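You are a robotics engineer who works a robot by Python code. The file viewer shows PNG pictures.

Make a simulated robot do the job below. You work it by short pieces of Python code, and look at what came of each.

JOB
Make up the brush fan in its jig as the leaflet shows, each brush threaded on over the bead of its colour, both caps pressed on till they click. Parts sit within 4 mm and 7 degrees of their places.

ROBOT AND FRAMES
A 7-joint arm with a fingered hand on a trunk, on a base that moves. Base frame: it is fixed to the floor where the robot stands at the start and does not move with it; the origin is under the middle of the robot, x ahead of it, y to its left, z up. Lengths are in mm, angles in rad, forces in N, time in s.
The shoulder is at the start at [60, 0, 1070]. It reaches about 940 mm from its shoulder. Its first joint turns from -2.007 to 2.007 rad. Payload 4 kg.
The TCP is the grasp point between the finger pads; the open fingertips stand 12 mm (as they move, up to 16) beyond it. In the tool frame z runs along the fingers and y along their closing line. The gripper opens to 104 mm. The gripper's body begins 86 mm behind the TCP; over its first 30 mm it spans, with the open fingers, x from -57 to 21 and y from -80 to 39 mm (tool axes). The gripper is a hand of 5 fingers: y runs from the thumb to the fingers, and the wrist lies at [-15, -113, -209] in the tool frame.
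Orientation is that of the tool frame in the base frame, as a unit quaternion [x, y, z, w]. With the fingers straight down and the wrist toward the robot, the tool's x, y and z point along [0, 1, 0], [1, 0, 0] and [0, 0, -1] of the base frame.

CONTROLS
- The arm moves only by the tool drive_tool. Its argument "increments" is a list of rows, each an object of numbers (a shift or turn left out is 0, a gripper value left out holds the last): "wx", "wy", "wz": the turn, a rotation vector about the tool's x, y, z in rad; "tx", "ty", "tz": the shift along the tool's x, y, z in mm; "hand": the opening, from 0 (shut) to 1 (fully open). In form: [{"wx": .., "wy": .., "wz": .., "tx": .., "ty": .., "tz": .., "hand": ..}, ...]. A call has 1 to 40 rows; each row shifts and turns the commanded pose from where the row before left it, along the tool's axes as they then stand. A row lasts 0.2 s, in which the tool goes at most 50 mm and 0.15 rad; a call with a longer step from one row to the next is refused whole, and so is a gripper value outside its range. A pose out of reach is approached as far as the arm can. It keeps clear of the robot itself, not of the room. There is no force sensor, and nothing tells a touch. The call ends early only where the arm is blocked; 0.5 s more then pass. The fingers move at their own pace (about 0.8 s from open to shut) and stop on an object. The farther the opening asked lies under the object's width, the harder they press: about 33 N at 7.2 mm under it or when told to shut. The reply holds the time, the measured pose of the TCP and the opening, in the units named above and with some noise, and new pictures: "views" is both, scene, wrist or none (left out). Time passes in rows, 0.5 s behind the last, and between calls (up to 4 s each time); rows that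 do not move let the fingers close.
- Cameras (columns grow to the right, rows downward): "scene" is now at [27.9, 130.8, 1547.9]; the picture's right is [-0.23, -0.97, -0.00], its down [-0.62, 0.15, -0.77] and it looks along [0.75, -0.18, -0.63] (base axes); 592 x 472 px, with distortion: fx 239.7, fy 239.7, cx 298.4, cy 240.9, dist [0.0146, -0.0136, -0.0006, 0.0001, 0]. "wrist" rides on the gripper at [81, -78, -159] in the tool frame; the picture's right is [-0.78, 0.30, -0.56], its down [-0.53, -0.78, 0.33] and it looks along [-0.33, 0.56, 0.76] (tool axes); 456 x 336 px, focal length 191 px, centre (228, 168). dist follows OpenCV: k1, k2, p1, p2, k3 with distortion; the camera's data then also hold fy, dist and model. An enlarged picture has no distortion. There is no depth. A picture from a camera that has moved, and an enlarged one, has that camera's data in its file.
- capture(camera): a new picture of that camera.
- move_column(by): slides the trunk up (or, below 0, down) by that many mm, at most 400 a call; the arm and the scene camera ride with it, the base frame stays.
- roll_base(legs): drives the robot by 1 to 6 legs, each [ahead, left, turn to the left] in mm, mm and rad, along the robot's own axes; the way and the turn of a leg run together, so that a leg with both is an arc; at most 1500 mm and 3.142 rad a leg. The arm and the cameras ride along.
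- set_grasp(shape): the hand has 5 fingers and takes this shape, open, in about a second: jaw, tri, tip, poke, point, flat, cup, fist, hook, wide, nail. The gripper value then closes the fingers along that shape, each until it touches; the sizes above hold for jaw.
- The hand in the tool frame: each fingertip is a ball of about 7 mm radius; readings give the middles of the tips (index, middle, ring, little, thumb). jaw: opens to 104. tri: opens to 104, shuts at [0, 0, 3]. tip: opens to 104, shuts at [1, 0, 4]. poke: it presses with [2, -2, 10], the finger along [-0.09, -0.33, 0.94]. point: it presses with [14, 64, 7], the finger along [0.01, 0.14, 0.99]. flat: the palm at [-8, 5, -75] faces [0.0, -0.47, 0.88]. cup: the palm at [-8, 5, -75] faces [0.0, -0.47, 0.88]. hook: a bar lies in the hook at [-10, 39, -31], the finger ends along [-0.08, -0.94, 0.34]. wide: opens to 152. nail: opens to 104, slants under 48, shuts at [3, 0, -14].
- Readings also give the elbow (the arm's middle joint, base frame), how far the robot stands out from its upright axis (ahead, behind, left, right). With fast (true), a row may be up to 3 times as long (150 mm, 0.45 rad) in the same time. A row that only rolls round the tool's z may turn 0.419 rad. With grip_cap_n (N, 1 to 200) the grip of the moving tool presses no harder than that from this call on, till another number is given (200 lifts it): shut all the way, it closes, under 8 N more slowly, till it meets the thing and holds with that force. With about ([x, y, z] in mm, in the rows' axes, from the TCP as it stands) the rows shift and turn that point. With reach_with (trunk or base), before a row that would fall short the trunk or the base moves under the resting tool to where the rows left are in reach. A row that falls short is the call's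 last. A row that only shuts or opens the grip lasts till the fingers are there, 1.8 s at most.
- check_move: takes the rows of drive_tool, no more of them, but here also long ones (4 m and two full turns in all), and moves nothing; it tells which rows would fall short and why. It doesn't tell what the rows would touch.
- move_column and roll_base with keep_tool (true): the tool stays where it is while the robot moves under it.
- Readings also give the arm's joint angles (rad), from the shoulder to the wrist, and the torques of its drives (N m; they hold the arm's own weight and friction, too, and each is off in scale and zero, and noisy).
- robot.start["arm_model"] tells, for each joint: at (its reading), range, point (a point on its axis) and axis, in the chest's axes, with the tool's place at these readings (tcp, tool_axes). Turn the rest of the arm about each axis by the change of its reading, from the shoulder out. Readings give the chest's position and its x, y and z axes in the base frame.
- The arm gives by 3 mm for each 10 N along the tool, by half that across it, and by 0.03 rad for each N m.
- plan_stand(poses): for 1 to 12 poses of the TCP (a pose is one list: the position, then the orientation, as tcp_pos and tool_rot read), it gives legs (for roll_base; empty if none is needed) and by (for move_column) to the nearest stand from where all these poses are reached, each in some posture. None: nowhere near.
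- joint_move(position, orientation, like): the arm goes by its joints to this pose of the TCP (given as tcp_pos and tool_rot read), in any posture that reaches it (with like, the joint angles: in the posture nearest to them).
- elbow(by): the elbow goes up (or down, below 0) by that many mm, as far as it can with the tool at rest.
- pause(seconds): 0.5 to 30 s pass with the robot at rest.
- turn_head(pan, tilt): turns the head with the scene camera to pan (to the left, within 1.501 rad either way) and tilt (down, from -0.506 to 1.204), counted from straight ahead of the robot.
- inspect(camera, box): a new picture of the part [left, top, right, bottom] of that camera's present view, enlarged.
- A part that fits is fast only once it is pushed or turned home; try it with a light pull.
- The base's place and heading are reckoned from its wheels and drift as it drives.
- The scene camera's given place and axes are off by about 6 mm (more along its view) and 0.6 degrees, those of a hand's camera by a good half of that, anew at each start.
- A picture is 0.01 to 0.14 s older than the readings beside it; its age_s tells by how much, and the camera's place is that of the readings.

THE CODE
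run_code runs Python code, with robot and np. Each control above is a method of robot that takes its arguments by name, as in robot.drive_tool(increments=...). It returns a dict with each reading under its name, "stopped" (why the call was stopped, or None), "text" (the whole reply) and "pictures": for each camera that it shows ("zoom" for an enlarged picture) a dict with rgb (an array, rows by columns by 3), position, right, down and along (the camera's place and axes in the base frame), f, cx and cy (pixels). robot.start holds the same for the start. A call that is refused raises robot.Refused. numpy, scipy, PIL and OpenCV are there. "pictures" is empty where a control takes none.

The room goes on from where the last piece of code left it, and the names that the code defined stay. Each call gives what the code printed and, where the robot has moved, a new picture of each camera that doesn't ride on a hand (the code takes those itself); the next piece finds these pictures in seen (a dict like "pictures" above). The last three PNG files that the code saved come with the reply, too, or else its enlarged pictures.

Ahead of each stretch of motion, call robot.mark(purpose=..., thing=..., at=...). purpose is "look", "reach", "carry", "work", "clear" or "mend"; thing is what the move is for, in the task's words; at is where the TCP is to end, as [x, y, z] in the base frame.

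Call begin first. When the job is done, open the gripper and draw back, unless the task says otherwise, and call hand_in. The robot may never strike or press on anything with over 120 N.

Request:
begin()

```text
The code runs in /workdir/runs/start0.
clock: 0.0
tcp_pos: [245.6, -470.6, 1145.4]
tool_rot: [0.707, 0.707, 0.0, 0.0]
finger_gap: 103.6
shape: jaw
fingertips: [[6.3, 58.9, 3.3], [-10.7, 59.2, 3.9], [-28.2, 59.9, 0.1], [-42.6, 56.7, -18.1], [-0.1, -59.0, 2.1]]
joint angles: [1.529, 0.422, 0.155, 1.251, 0.581, 1.379, -1.478]
joint torques: [0.19, -10.84, 0.86, -7.53, 0.98, 0.04, 0.05]
elbow: [67.1, -143.3, 1391.1]
trunk travel left (down, up): [-650.0, 340.0]
robot x, y, heading: [0.5, 1.4, -0.001]
stands out: [321.0, 276.0, 276.0, 534.0]
chest position: [0.4, -0.7, 1070.3]
chest axes: [[1.0, 0.0, -0.0003], [0.0, 1.0, 0.0009], [0.0003, -0.0009, 1.0]]
head pan, tilt: [-0.232, 0.686]
at 0 s; pictures: scene
```

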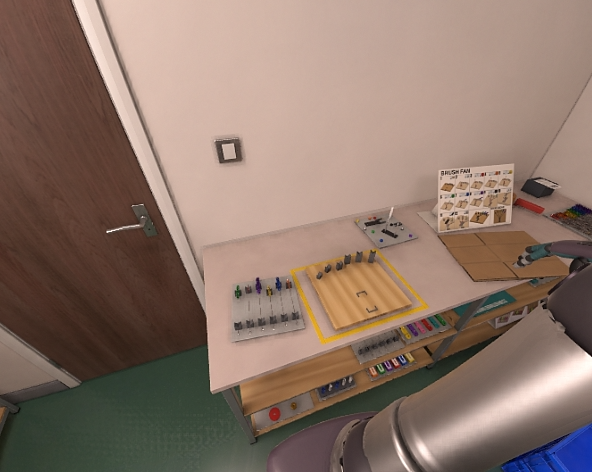

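```python
from PIL import Image
import json
print(robot.start.keys())
print({k:v for k,v in robot.start.items() if k not in ('pictures','text')})
def save(p,name,s=1):
    im=Image.fromarray(p['rgb'])
    if s!=1: im=im.resize((int(im.width*s),int(im.height*s)),Image.LANCZOS)
    im.save(name)
r=robot.inspect(camera='scene',box=[425,155,525,240]); z=r['pictures']['zoom']; print(z['rgb'].shape,{k:v for k,v in z.items() if k!='rgb'}); save(z,'leaf.png',2)
r=robot.inspect(camera='scene',box=[220,240,430,360]); z=r['pictures']['zoom']; save(z,'jig.png',2)
r=robot.inspect(camera='scene',box=[345,190,435,260]); z=r['pictures']['zoom']; save(z,'parts.png',2)
```

```text
dict_keys(['stopped', 'text', 'clock', 'tcp_pos', 'tool_rot', 'finger_gap', 'shape', 'fingertips', 'joint angles', 'joint torques', 'elbow', 'trunk travel left (down, up)', 'robot x, y, heading', 'stands out', 'chest position', 'chest axes', 'head pan, tilt', 'pictures', 'arm_model'])
{'stopped': None, 'clock': 0.0, 'tcp_pos': [245.6, -470.6, 1145.4], 'tool_rot': [0.707, 0.707, 0.0, 0.0], 'finger_gap': 103.6, 'shape': 'jaw', 'fingertips': [[6.3, 58.9, 3.3], [-10.7, 59.2, 3.9], [-28.2, 59.9, 0.1], [-42.6, 56.7, -18.1], [-0.1, -59.0, 2.1]], 'joint angles': [1.529, 0.422, 0.155, 1.251, 0.581, 1.379, -1.478], 'joint torques': [0.19, -10.84, 0.86, -7.53, 0.98, 0.04, 0.05], 'elbow': [67.1, -143.3, 1391.1], 'trunk travel left (down, up)': [-650.0, 340.0], 'robot x, y, heading': [0.5, 1.4, -0.001], 'stands out': [321.0, 276.0, 276.0, 534.0], 'chest position': [0.4, -0.7, 1070.3], 'chest axes': [[1.0, 0.0, -0.0003], [0.0, 1.0, 0.0009], [0.0003, -0.0009, 1.0]], 'head pan, tilt': [-0.232, 0.686], 'arm_model': {'at': [1.52856, 0.42202, 0.15481, 1.2514, 0.58207, 1.37846, -1.4776], 'range': [[-1.95477, 1.95477], [-0.31416, 2.70526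], [-2.56563, 2.56563], [0.03491, 2.6529], [-2.86234, 2.86234], [-2.00713, 2.00713], [-3.00197, 3.00197]], 'point': [[59.8, 0.8, -99.9], [59.7, 0.9, 0.1], [61.5, -42.0, 96.0], [65.7, -142.1, 319.5], [86.7, -251.5, 308.7], [131.4, -484.2, 285.6], [173.5, -484.2, 229.7]], 'axis': [[0.0003, -0.0009, -1.0], [0.9991, 0.0422, 0.0002], [0.017, -0.4085, 0.9126], [0.9812, 0.1822, 0.0633], [0.1878, -0.9774, -0.097], [0.7954, 0.0934, 0.5989], [0.6015, -0.0007, -0.7988]], 'slides': [False, False, False, False, False, False, False], 'tcp': [244.8, -469.3, 76.3], 'tool_axes': [[0.0001, 1.0, -0.0008], [1.0, -0.0001, -0.0003], [-0.0003, -0.0008, -1.0]]}}
(476, 592, 3) {'position': array([  27.9,  130.8, 1547.9]), 'right': array([-2.304e-01, -9.731e-01, -8.000e-04]), 'down': array([-0.6171,  0.1467, -0.7731]), 'along': array([ 0.7524, -0.1776, -0.6343]), 'f': 1346.2, 'cx': -693.4, 'cy': 480.6, 'age_s': 0.038}
at 0 s; pictures: leaf.png, jig.png, parts.png
```

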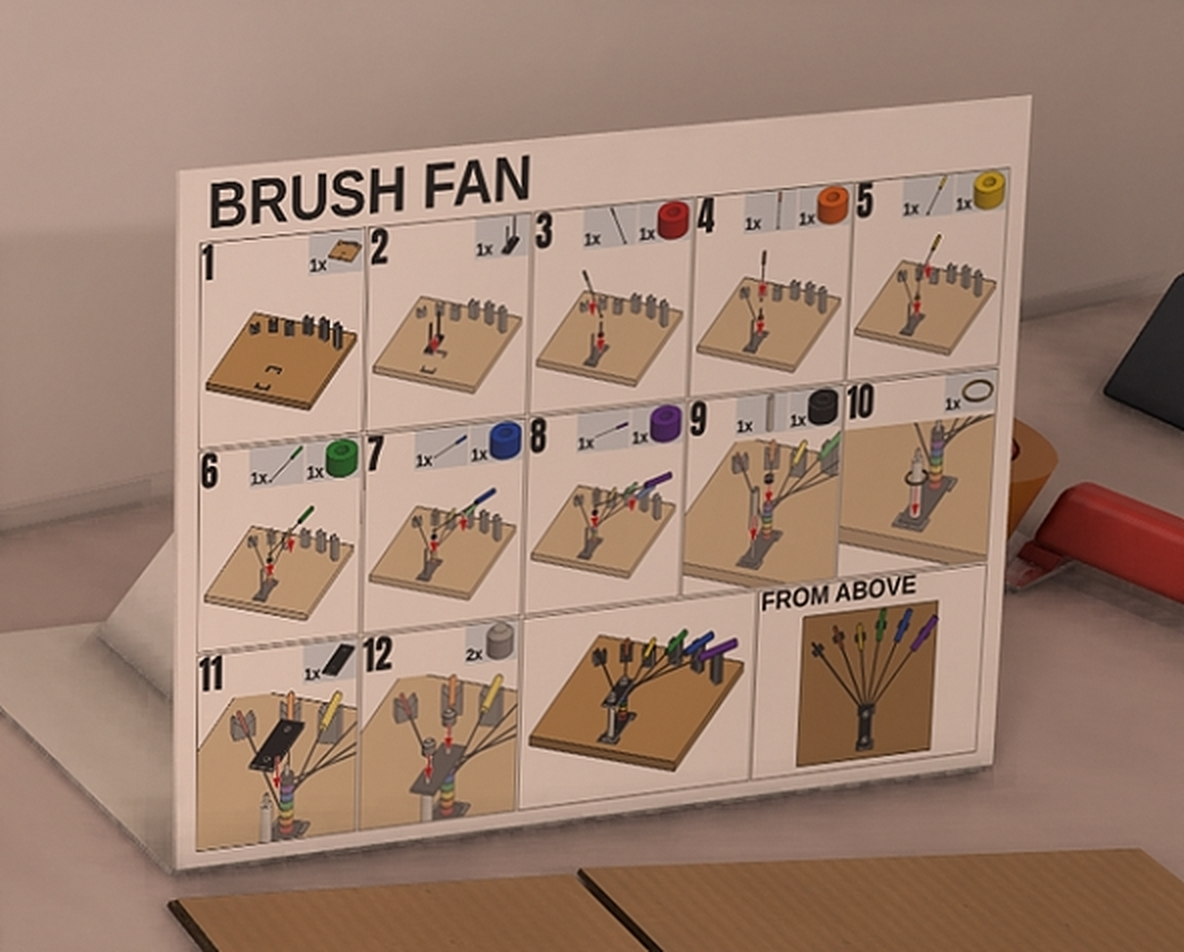

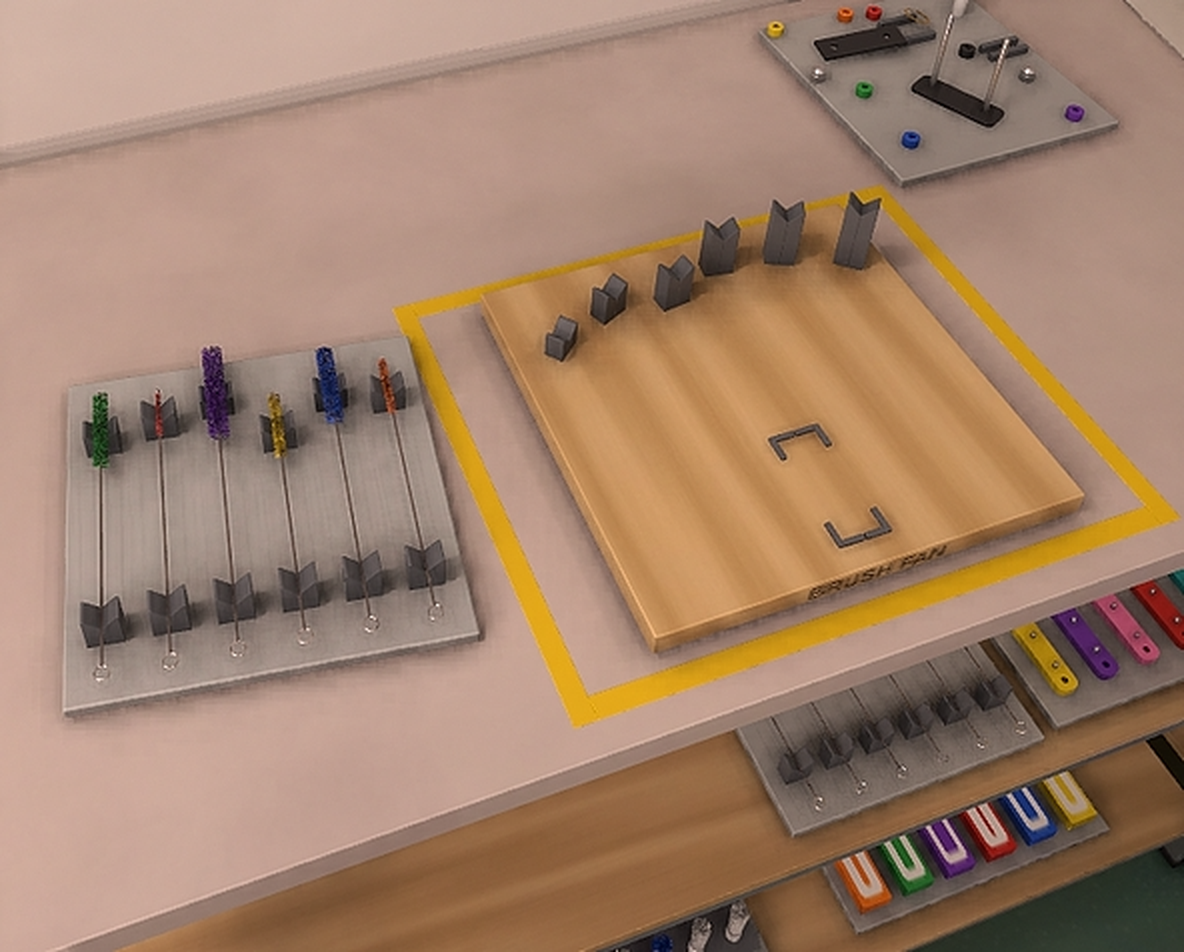

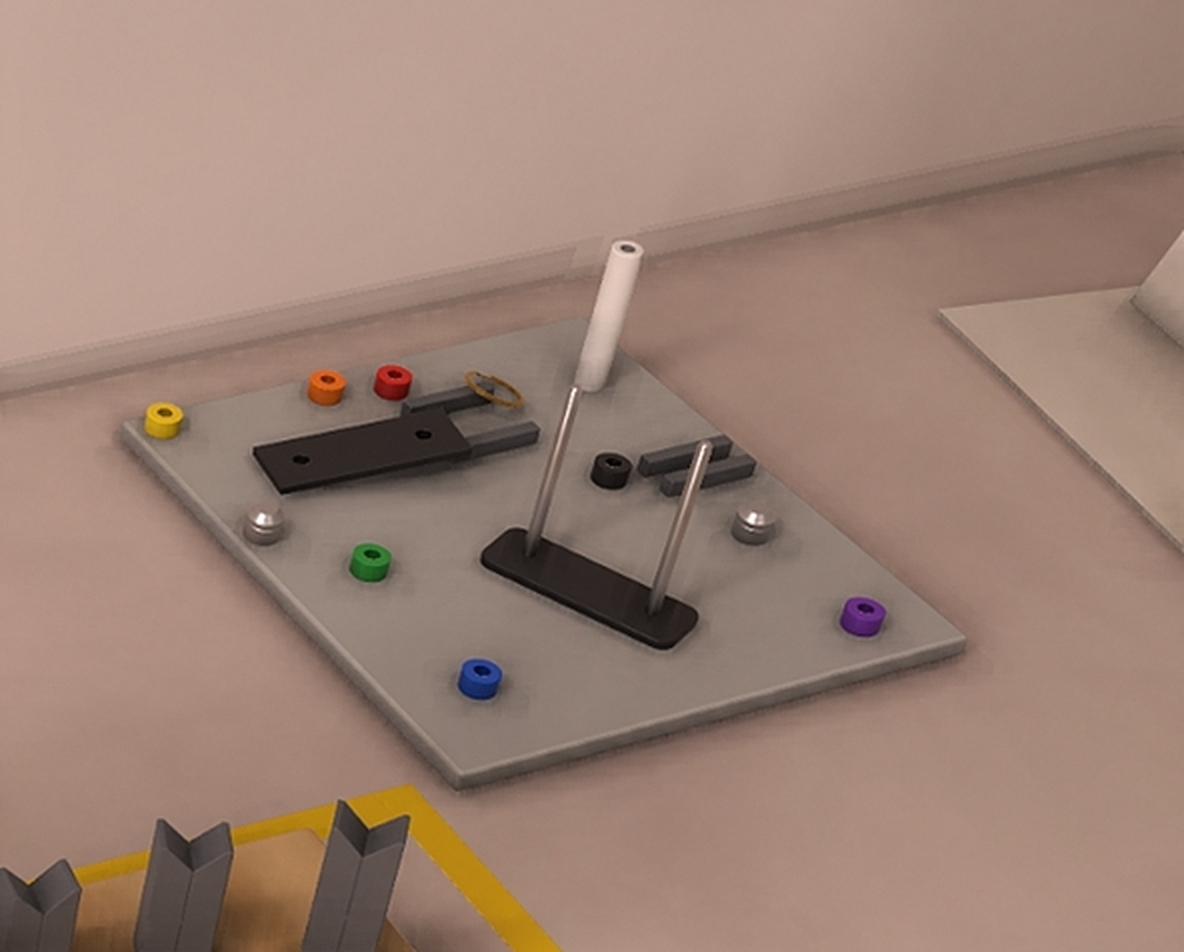

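```python
r=robot.inspect(camera='scene',box=[436,160,480,200]); z=r['pictures']['zoom']; save(z,'l1.png',2)
r=robot.inspect(camera='scene',box=[472,160,516,205]); z=r['pictures']['zoom']; save(z,'l2.png',2)
r=robot.inspect(camera='scene',box=[436,195,490,235]); z=r['pictures']['zoom']; save(z,'l3.png',2)
```

```text
at 0 s; pictures: l1.png, l2.png, l3.png
```

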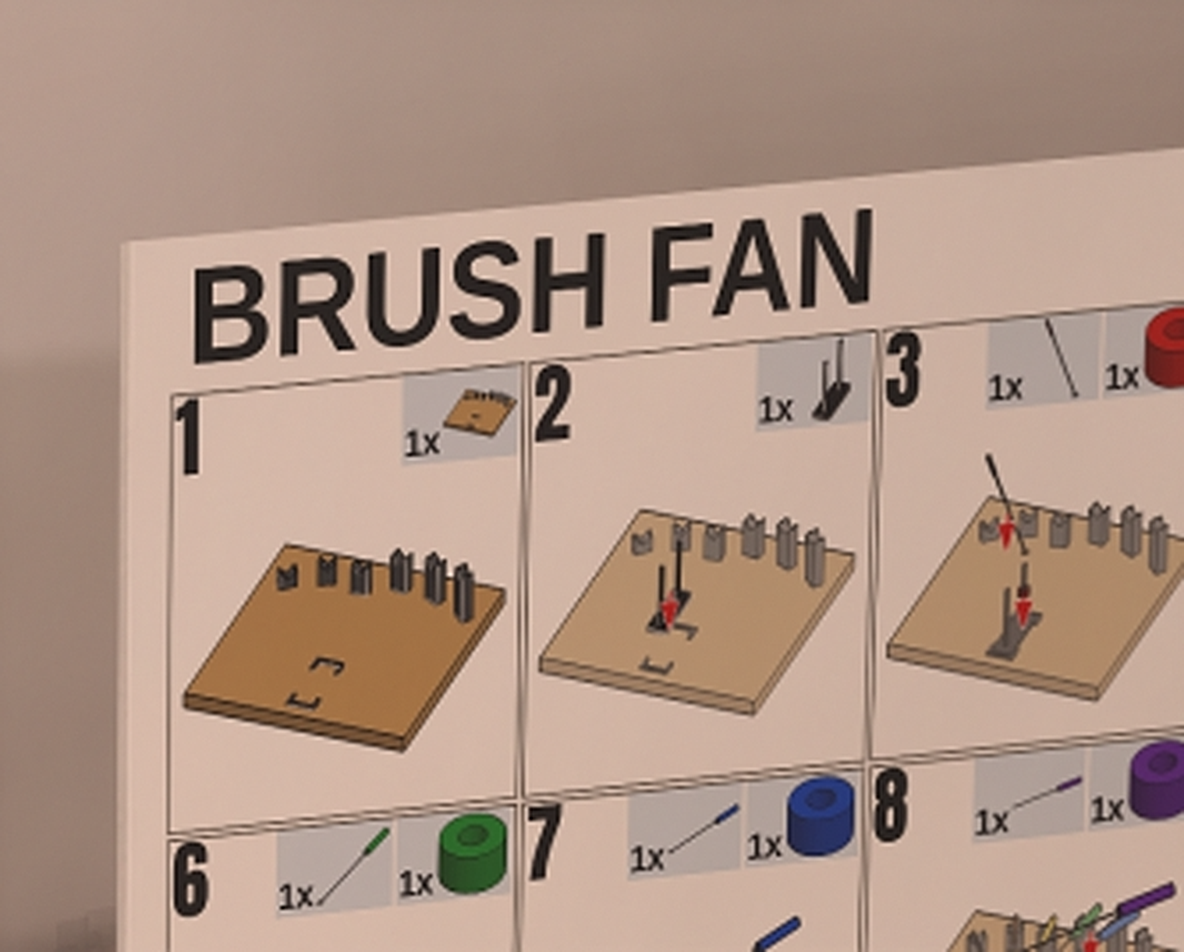

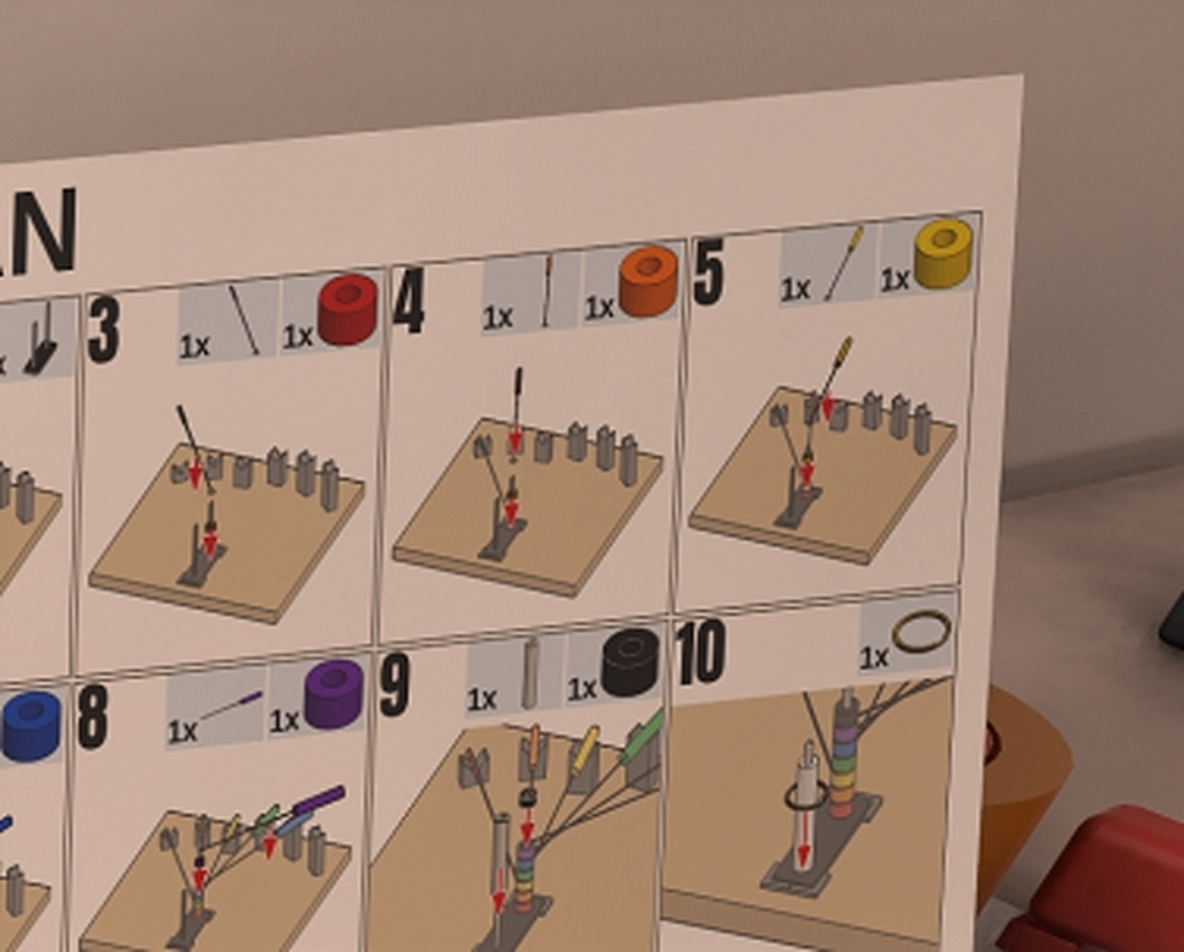

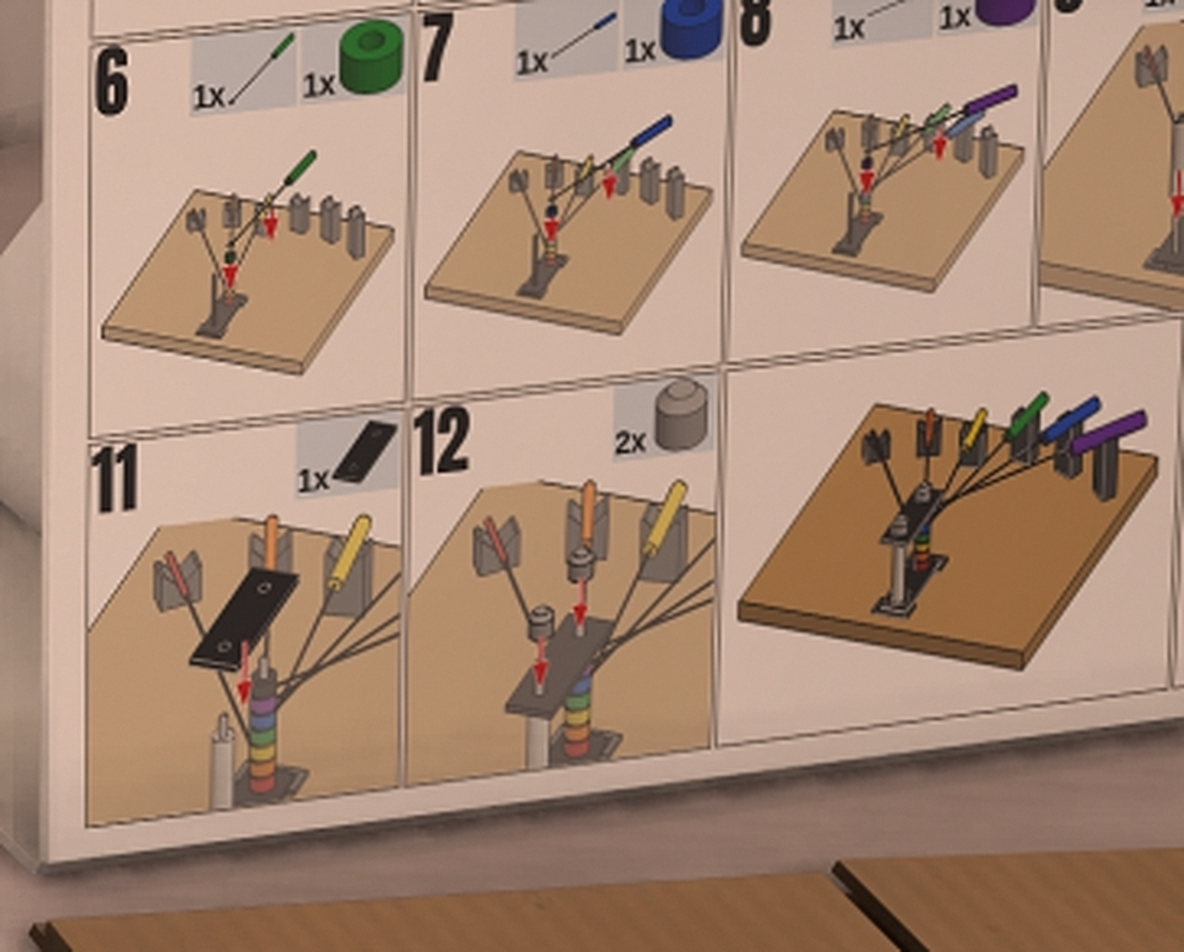

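```python
import cv2, pickle
from scipy.spatial.transform import Rotation as Rot
np.set_printoptions(precision=2,suppress=True,linewidth=160)
S0=robot.start['pictures']['scene']
print({k:v for k,v in S0.items() if k!='rgb'})
def ray(p,u,v):
    if 'dist' in p and p['dist'] is not None:
        K=np.array([[p['f'],0,p['cx']],[0,p.get('fy',p['f']),p['cy']],[0,0,1.]])
        x,y=cv2.undistortPoints(np.array([[[u,v]]],float),K,np.array(p['dist'],float))[0,0]
    else:
        x=(u-p['cx'])/p['f']; y=(v-p['cy'])/p['f']
    d=np.array(p['right'])*x+np.array(p['down'])*y+np.array(p['along'])
    return np.array(p['position'],float),d/np.linalg.norm(d)
def onz(p,u,v,z):
    o,d=ray(p,u,v); return o+d*(z-o[2])/d[2]
def proj(p,X):
    X=np.atleast_2d(np.array(X,float))-p['position']
    c=np.stack([X@p['right'],X@p['down'],X@p['along']],1)
    if 'dist' in p and p['dist'] is not None:
        K=np.array([[p['f'],0,p['cx']],[0,p.get('fy',p['f']),p['cy']],[0,0,1.]])
        return cv2.projectPoints(c,np.zeros(3),np.zeros(3),K,np.array(p['dist'],float))[0][:,0].squeeze()
    return np.stack([c[:,0]/c[:,2]*p['f']+p['cx'],c[:,1]/c[:,2]*p['f']+p['cy']],1).squeeze()
def zoom(cam,box):
    return robot.inspect(camera=cam,box=[int(round(b)) for b in box])['pictures']['zoom']
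V0={}
V0['parts']=zoom('scene',[345,190,443,268])
V0['rack']=zoom('scene',[222,268,320,346])
V0['jigfar']=zoom('scene',[295,238,393,316])
V0['jignear']=zoom('scene',[320,268,418,346])
print('leg foot',onz(S0,252,443,0))
for zt in (750,800,850,900):
    print(zt,[onz(S0,*uv,zt)[:2] for uv in [(211,389),(204,247),(364,300),(385,232),(268,305),(476,232),(560,279)]])
save(V0['rack'],'a.png',2);save(V0['jigfar'],'b.png',2);save(V0['jignear'],'c.png',2)
```

```text
{'position': array([  27.9,  130.8, 1547.9]), 'right': array([-0.23, -0.97, -0.  ]), 'down': array([-0.62,  0.15, -0.77]), 'along': array([ 0.75, -0.18, -0.63]), 'f': 239.7, 'cx': 298.4, 'cy': 240.9, 'fy': 239.7, 'dist': array([ 0.01, -0.01, -0.  ,  0.  ,  0.  ]), 'model': 'radial', 'age_s': 0.038}
leg foot [362.24 292.1    0.  ]
750 [array([355.46, 322.34]), array([1037.63,  385.52]), array([ 547.77, -263.24]), array([ 939.22, -572.24]), array([613.11, 116.49]), array([  823.78, -1054.39]), array([  450.1 , -1150.39])]
800 [array([334.94, 310.34]), array([974.36, 369.56]), array([ 515.19, -238.54]), array([ 882.11, -528.18]), array([576.44, 117.39]), array([ 773.91, -980.12]), array([  423.64, -1070.1 ])]
850 [array([314.41, 298.34]), array([911.08, 353.6 ]), array([ 482.61, -213.85]), array([ 825.  , -484.12]), array([539.76, 118.29]), array([ 724.03, -905.85]), array([ 397.19, -989.82])]
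900 [array([293.88, 286.34]), array([847.81, 337.64]), array([ 450.04, -189.16]), array([ 767.9 , -440.07]), array([503.09, 119.18]), array([ 674.16, -831.58]), array([ 370.73, -909.53])]
at 0 s; pictures: a.png, b.png, c.png
```

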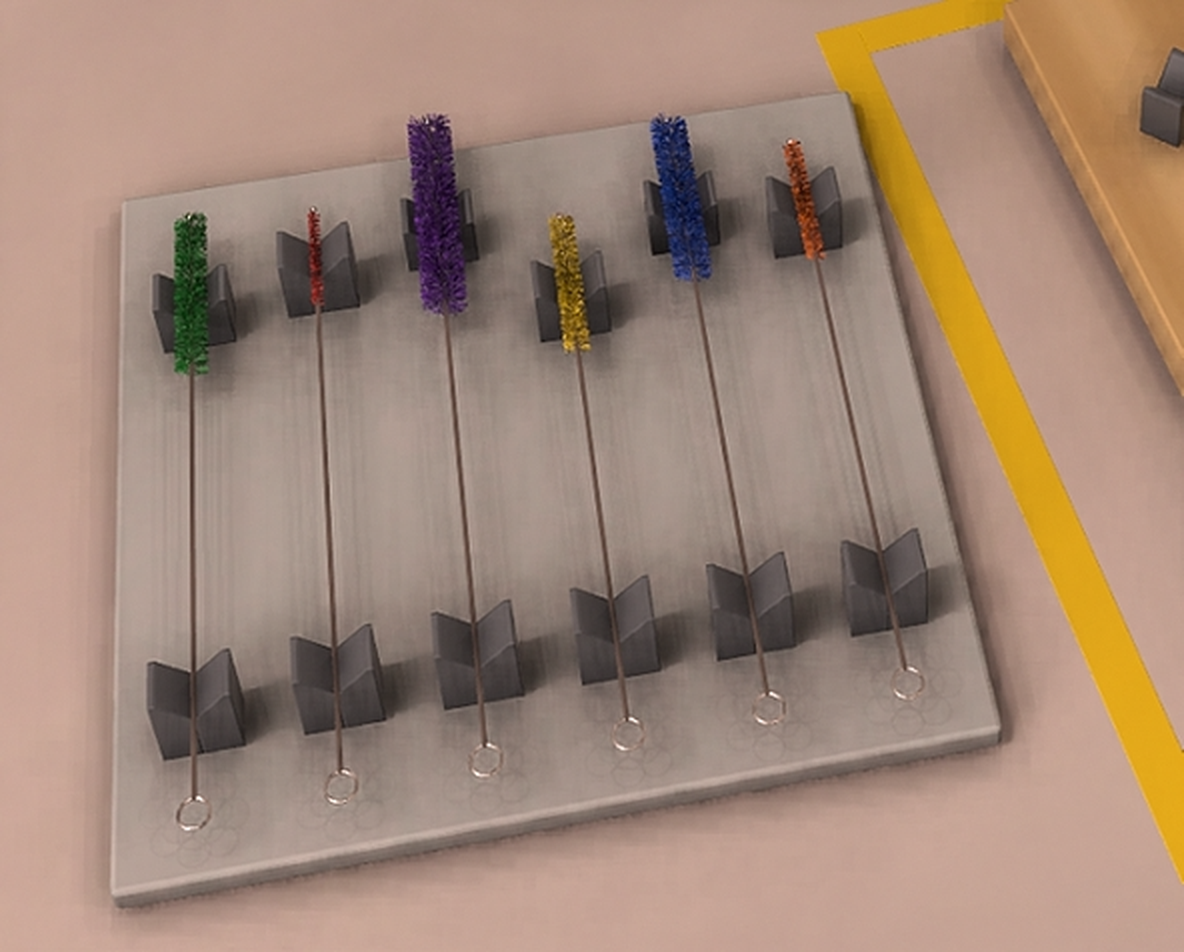

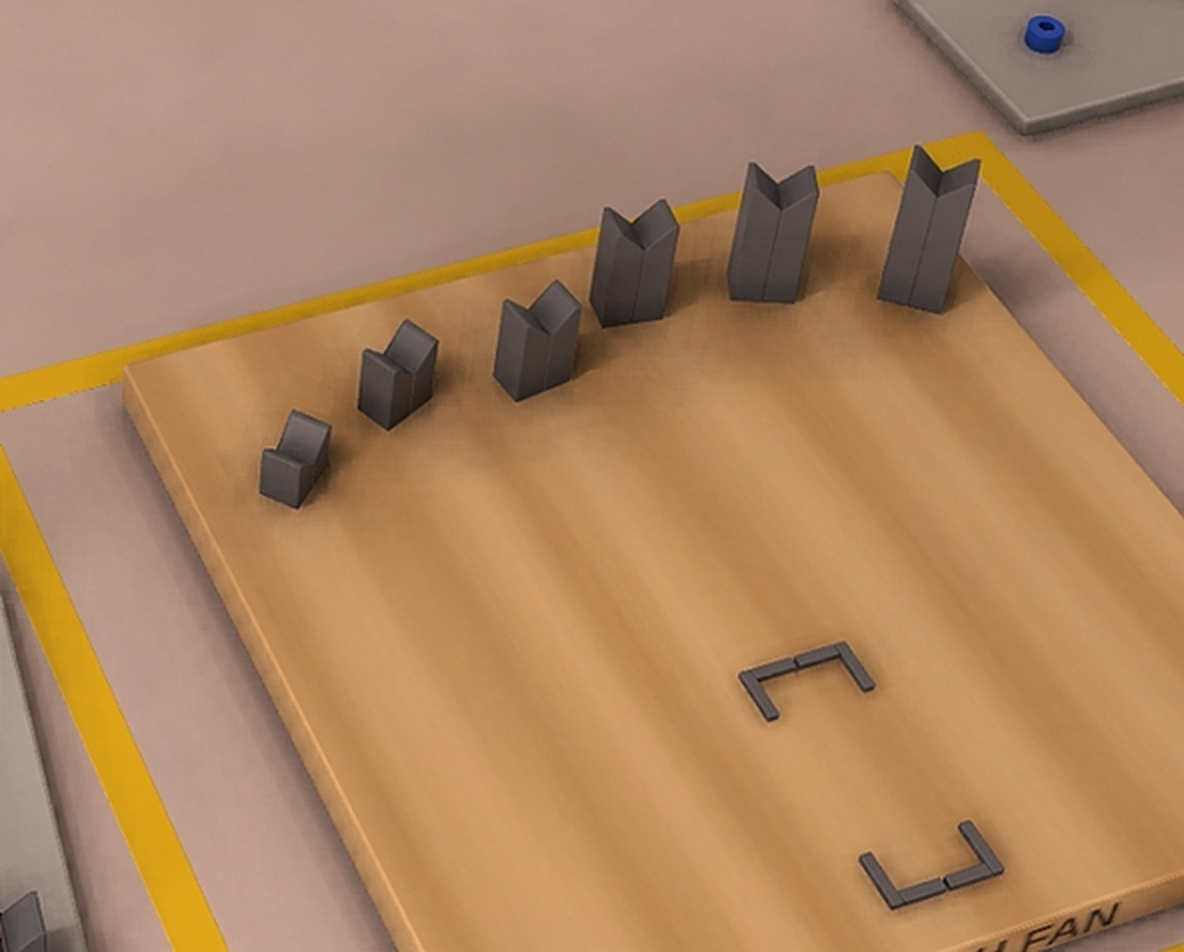

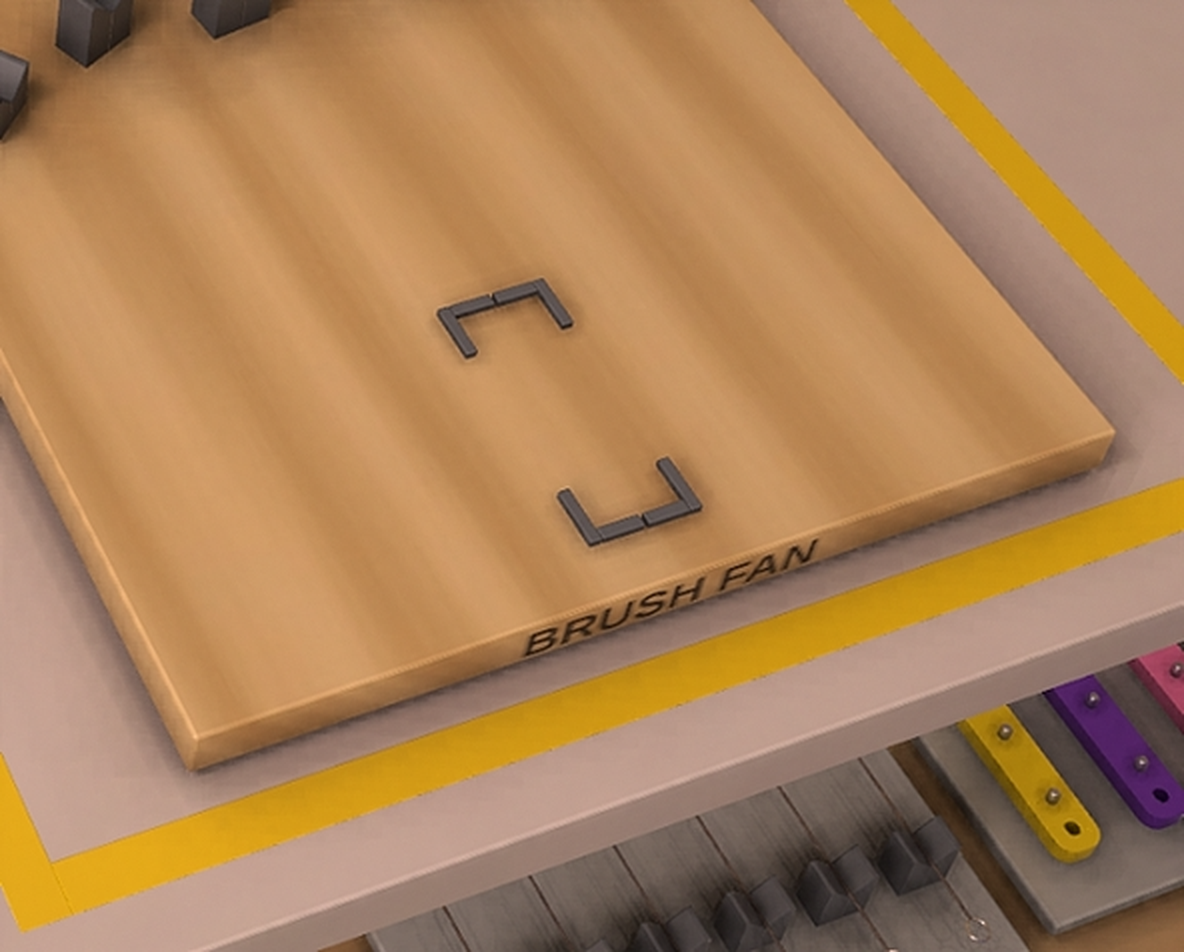

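```python
za=zoom('scene',[185,360,305,455]); save(za,'a.png',2)
zb=zoom('scene',[130,225,290,370]); save(zb,'b.png',2)
zc=zoom('scene',[400,170,592,350]); save(zc,'c.png',2)
```

```text
at 0 s; pictures: a.png, b.png, c.png
```

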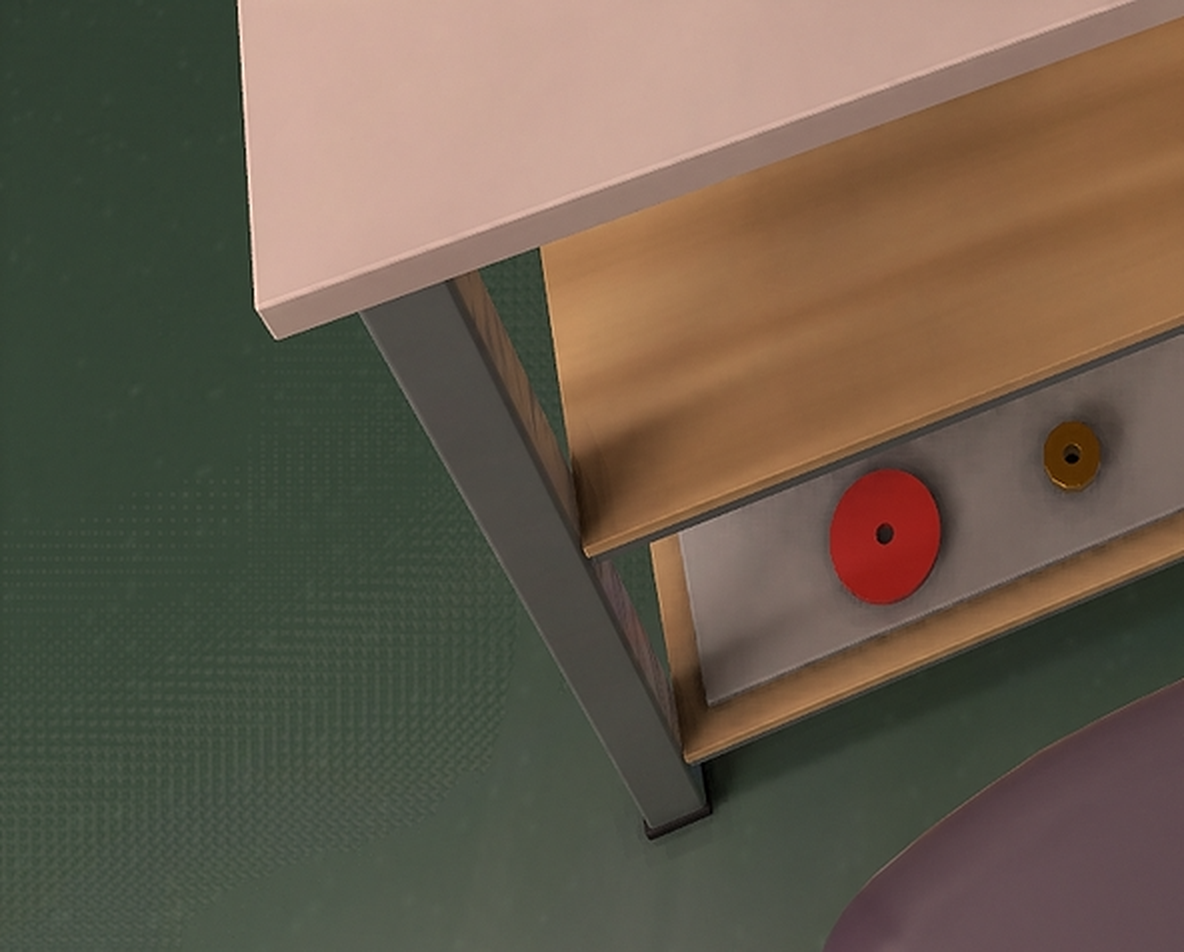

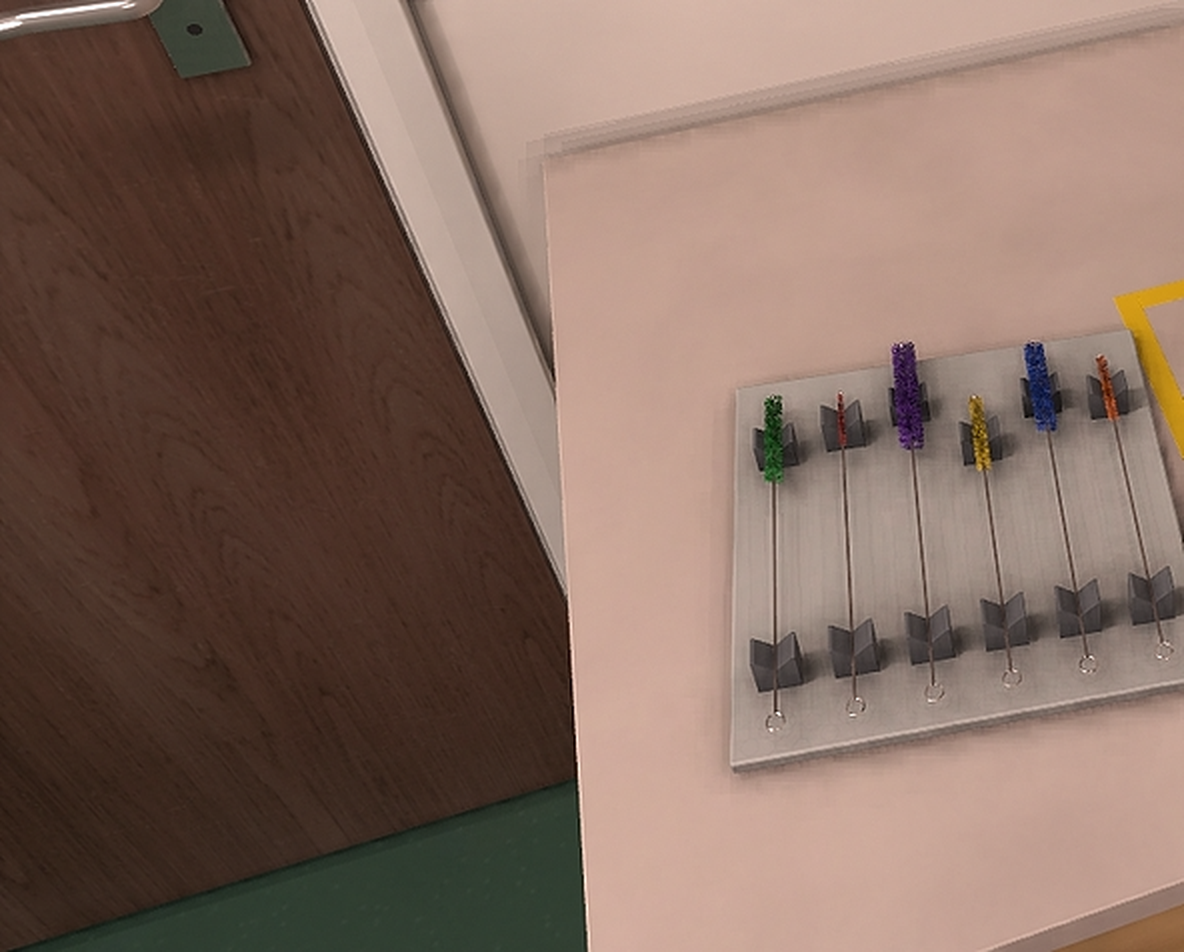

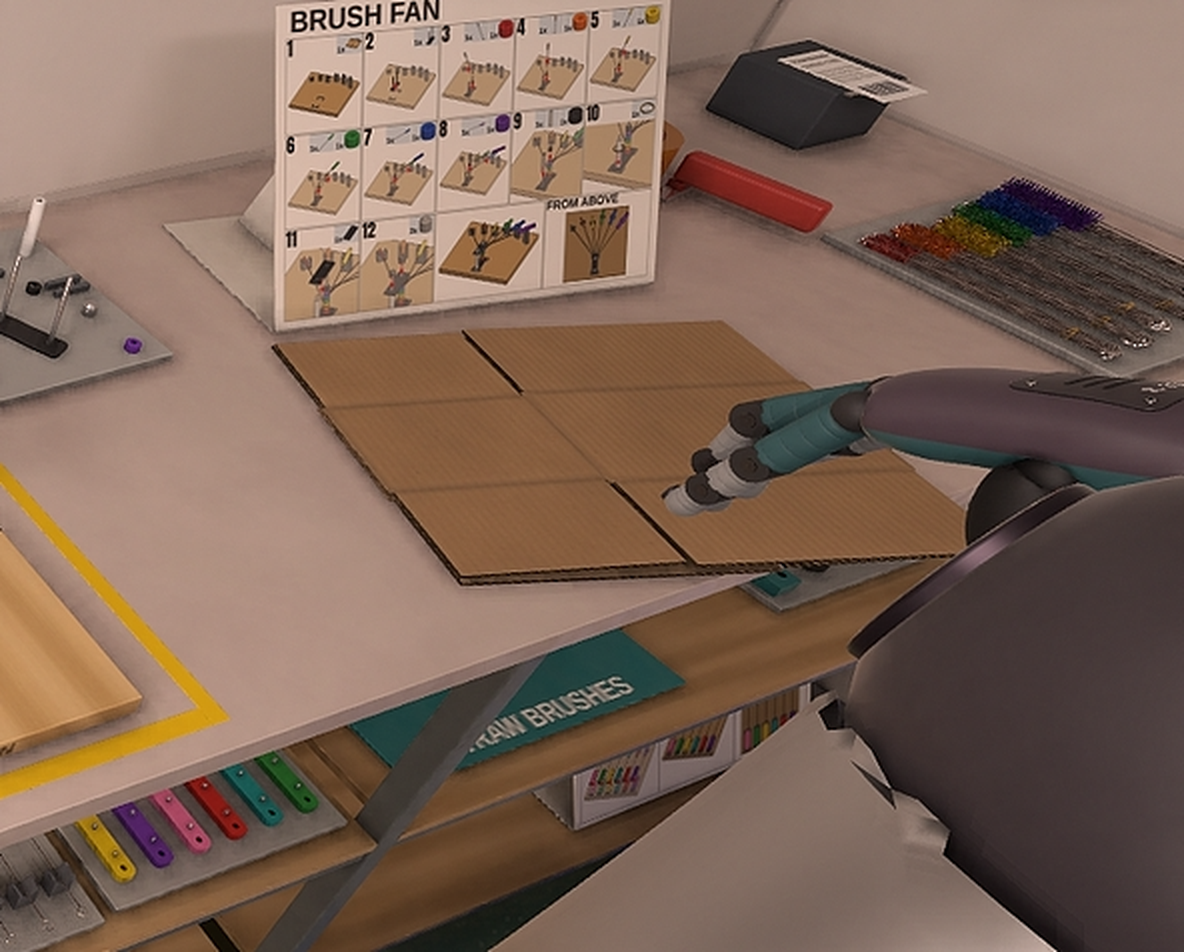

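```python
def h(u): return (u+0.5)/2-0.5   # pixel of the 2x picture -> pixel of the zoom
def onz2(p,u,v,z): return onz(p,h(u),h(v),z)
print('door foot',onz2(zb,25,950,0),onz2(zb,572,780,0))
print('leg',onz2(za,648,838,0),onz2(za,712,815,0))
for zt in (780,800,820,840,860):
    print(zt,'corner',onz2(za,255,308,zt)[:2],'edge',onz2(zc,5,815,zt)[:2],onz2(zc,700,585,zt)[:2],'back',onz2(zb,543,157,zt)[:2],onz2(zb,1160,28,zt)[:2])
```

```text
door foot [ 898.1  1030.62    0.  ] [951.55 541.01   0.  ]
leg [358.31 299.68   0.  ] [359.96 267.15   0.  ]
780 corner [338.78 316.25] edge [ 408.67 -274.9 ] [ 464.59 -919.71] back [987.48 381.94] [1037.68  -97.46]
800 corner [330.69 311.42] edge [ 398.75 -264.33] [ 453.22 -892.35] back [962.49 375.4 ] [1011.38  -91.52]
820 corner [322.59 306.59] edge [ 388.84 -253.76] [ 441.84 -864.99] back [937.5  368.86] [985.08 -85.57]
840 corner [314.49 301.76] edge [ 378.92 -243.2 ] [ 430.47 -837.63] back [912.5  362.32] [958.78 -79.63]
860 corner [306.4  296.93] edge [ 369.   -232.63] [ 419.1  -810.27] back [887.51 355.78] [932.48 -73.68]
at 0 s; pictures: none, as the robot has not moved
```

```python
save(V0['parts'],'a.png',2)
zp2=zoom('scene',[360,200,400,232]); save(zp2,'b.png',2)
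zp3=zoom('scene',[378,212,418,244]); save(zp3,'c.png',2)
```

```text
at 0 s; pictures: a.png, b.png, c.png
```

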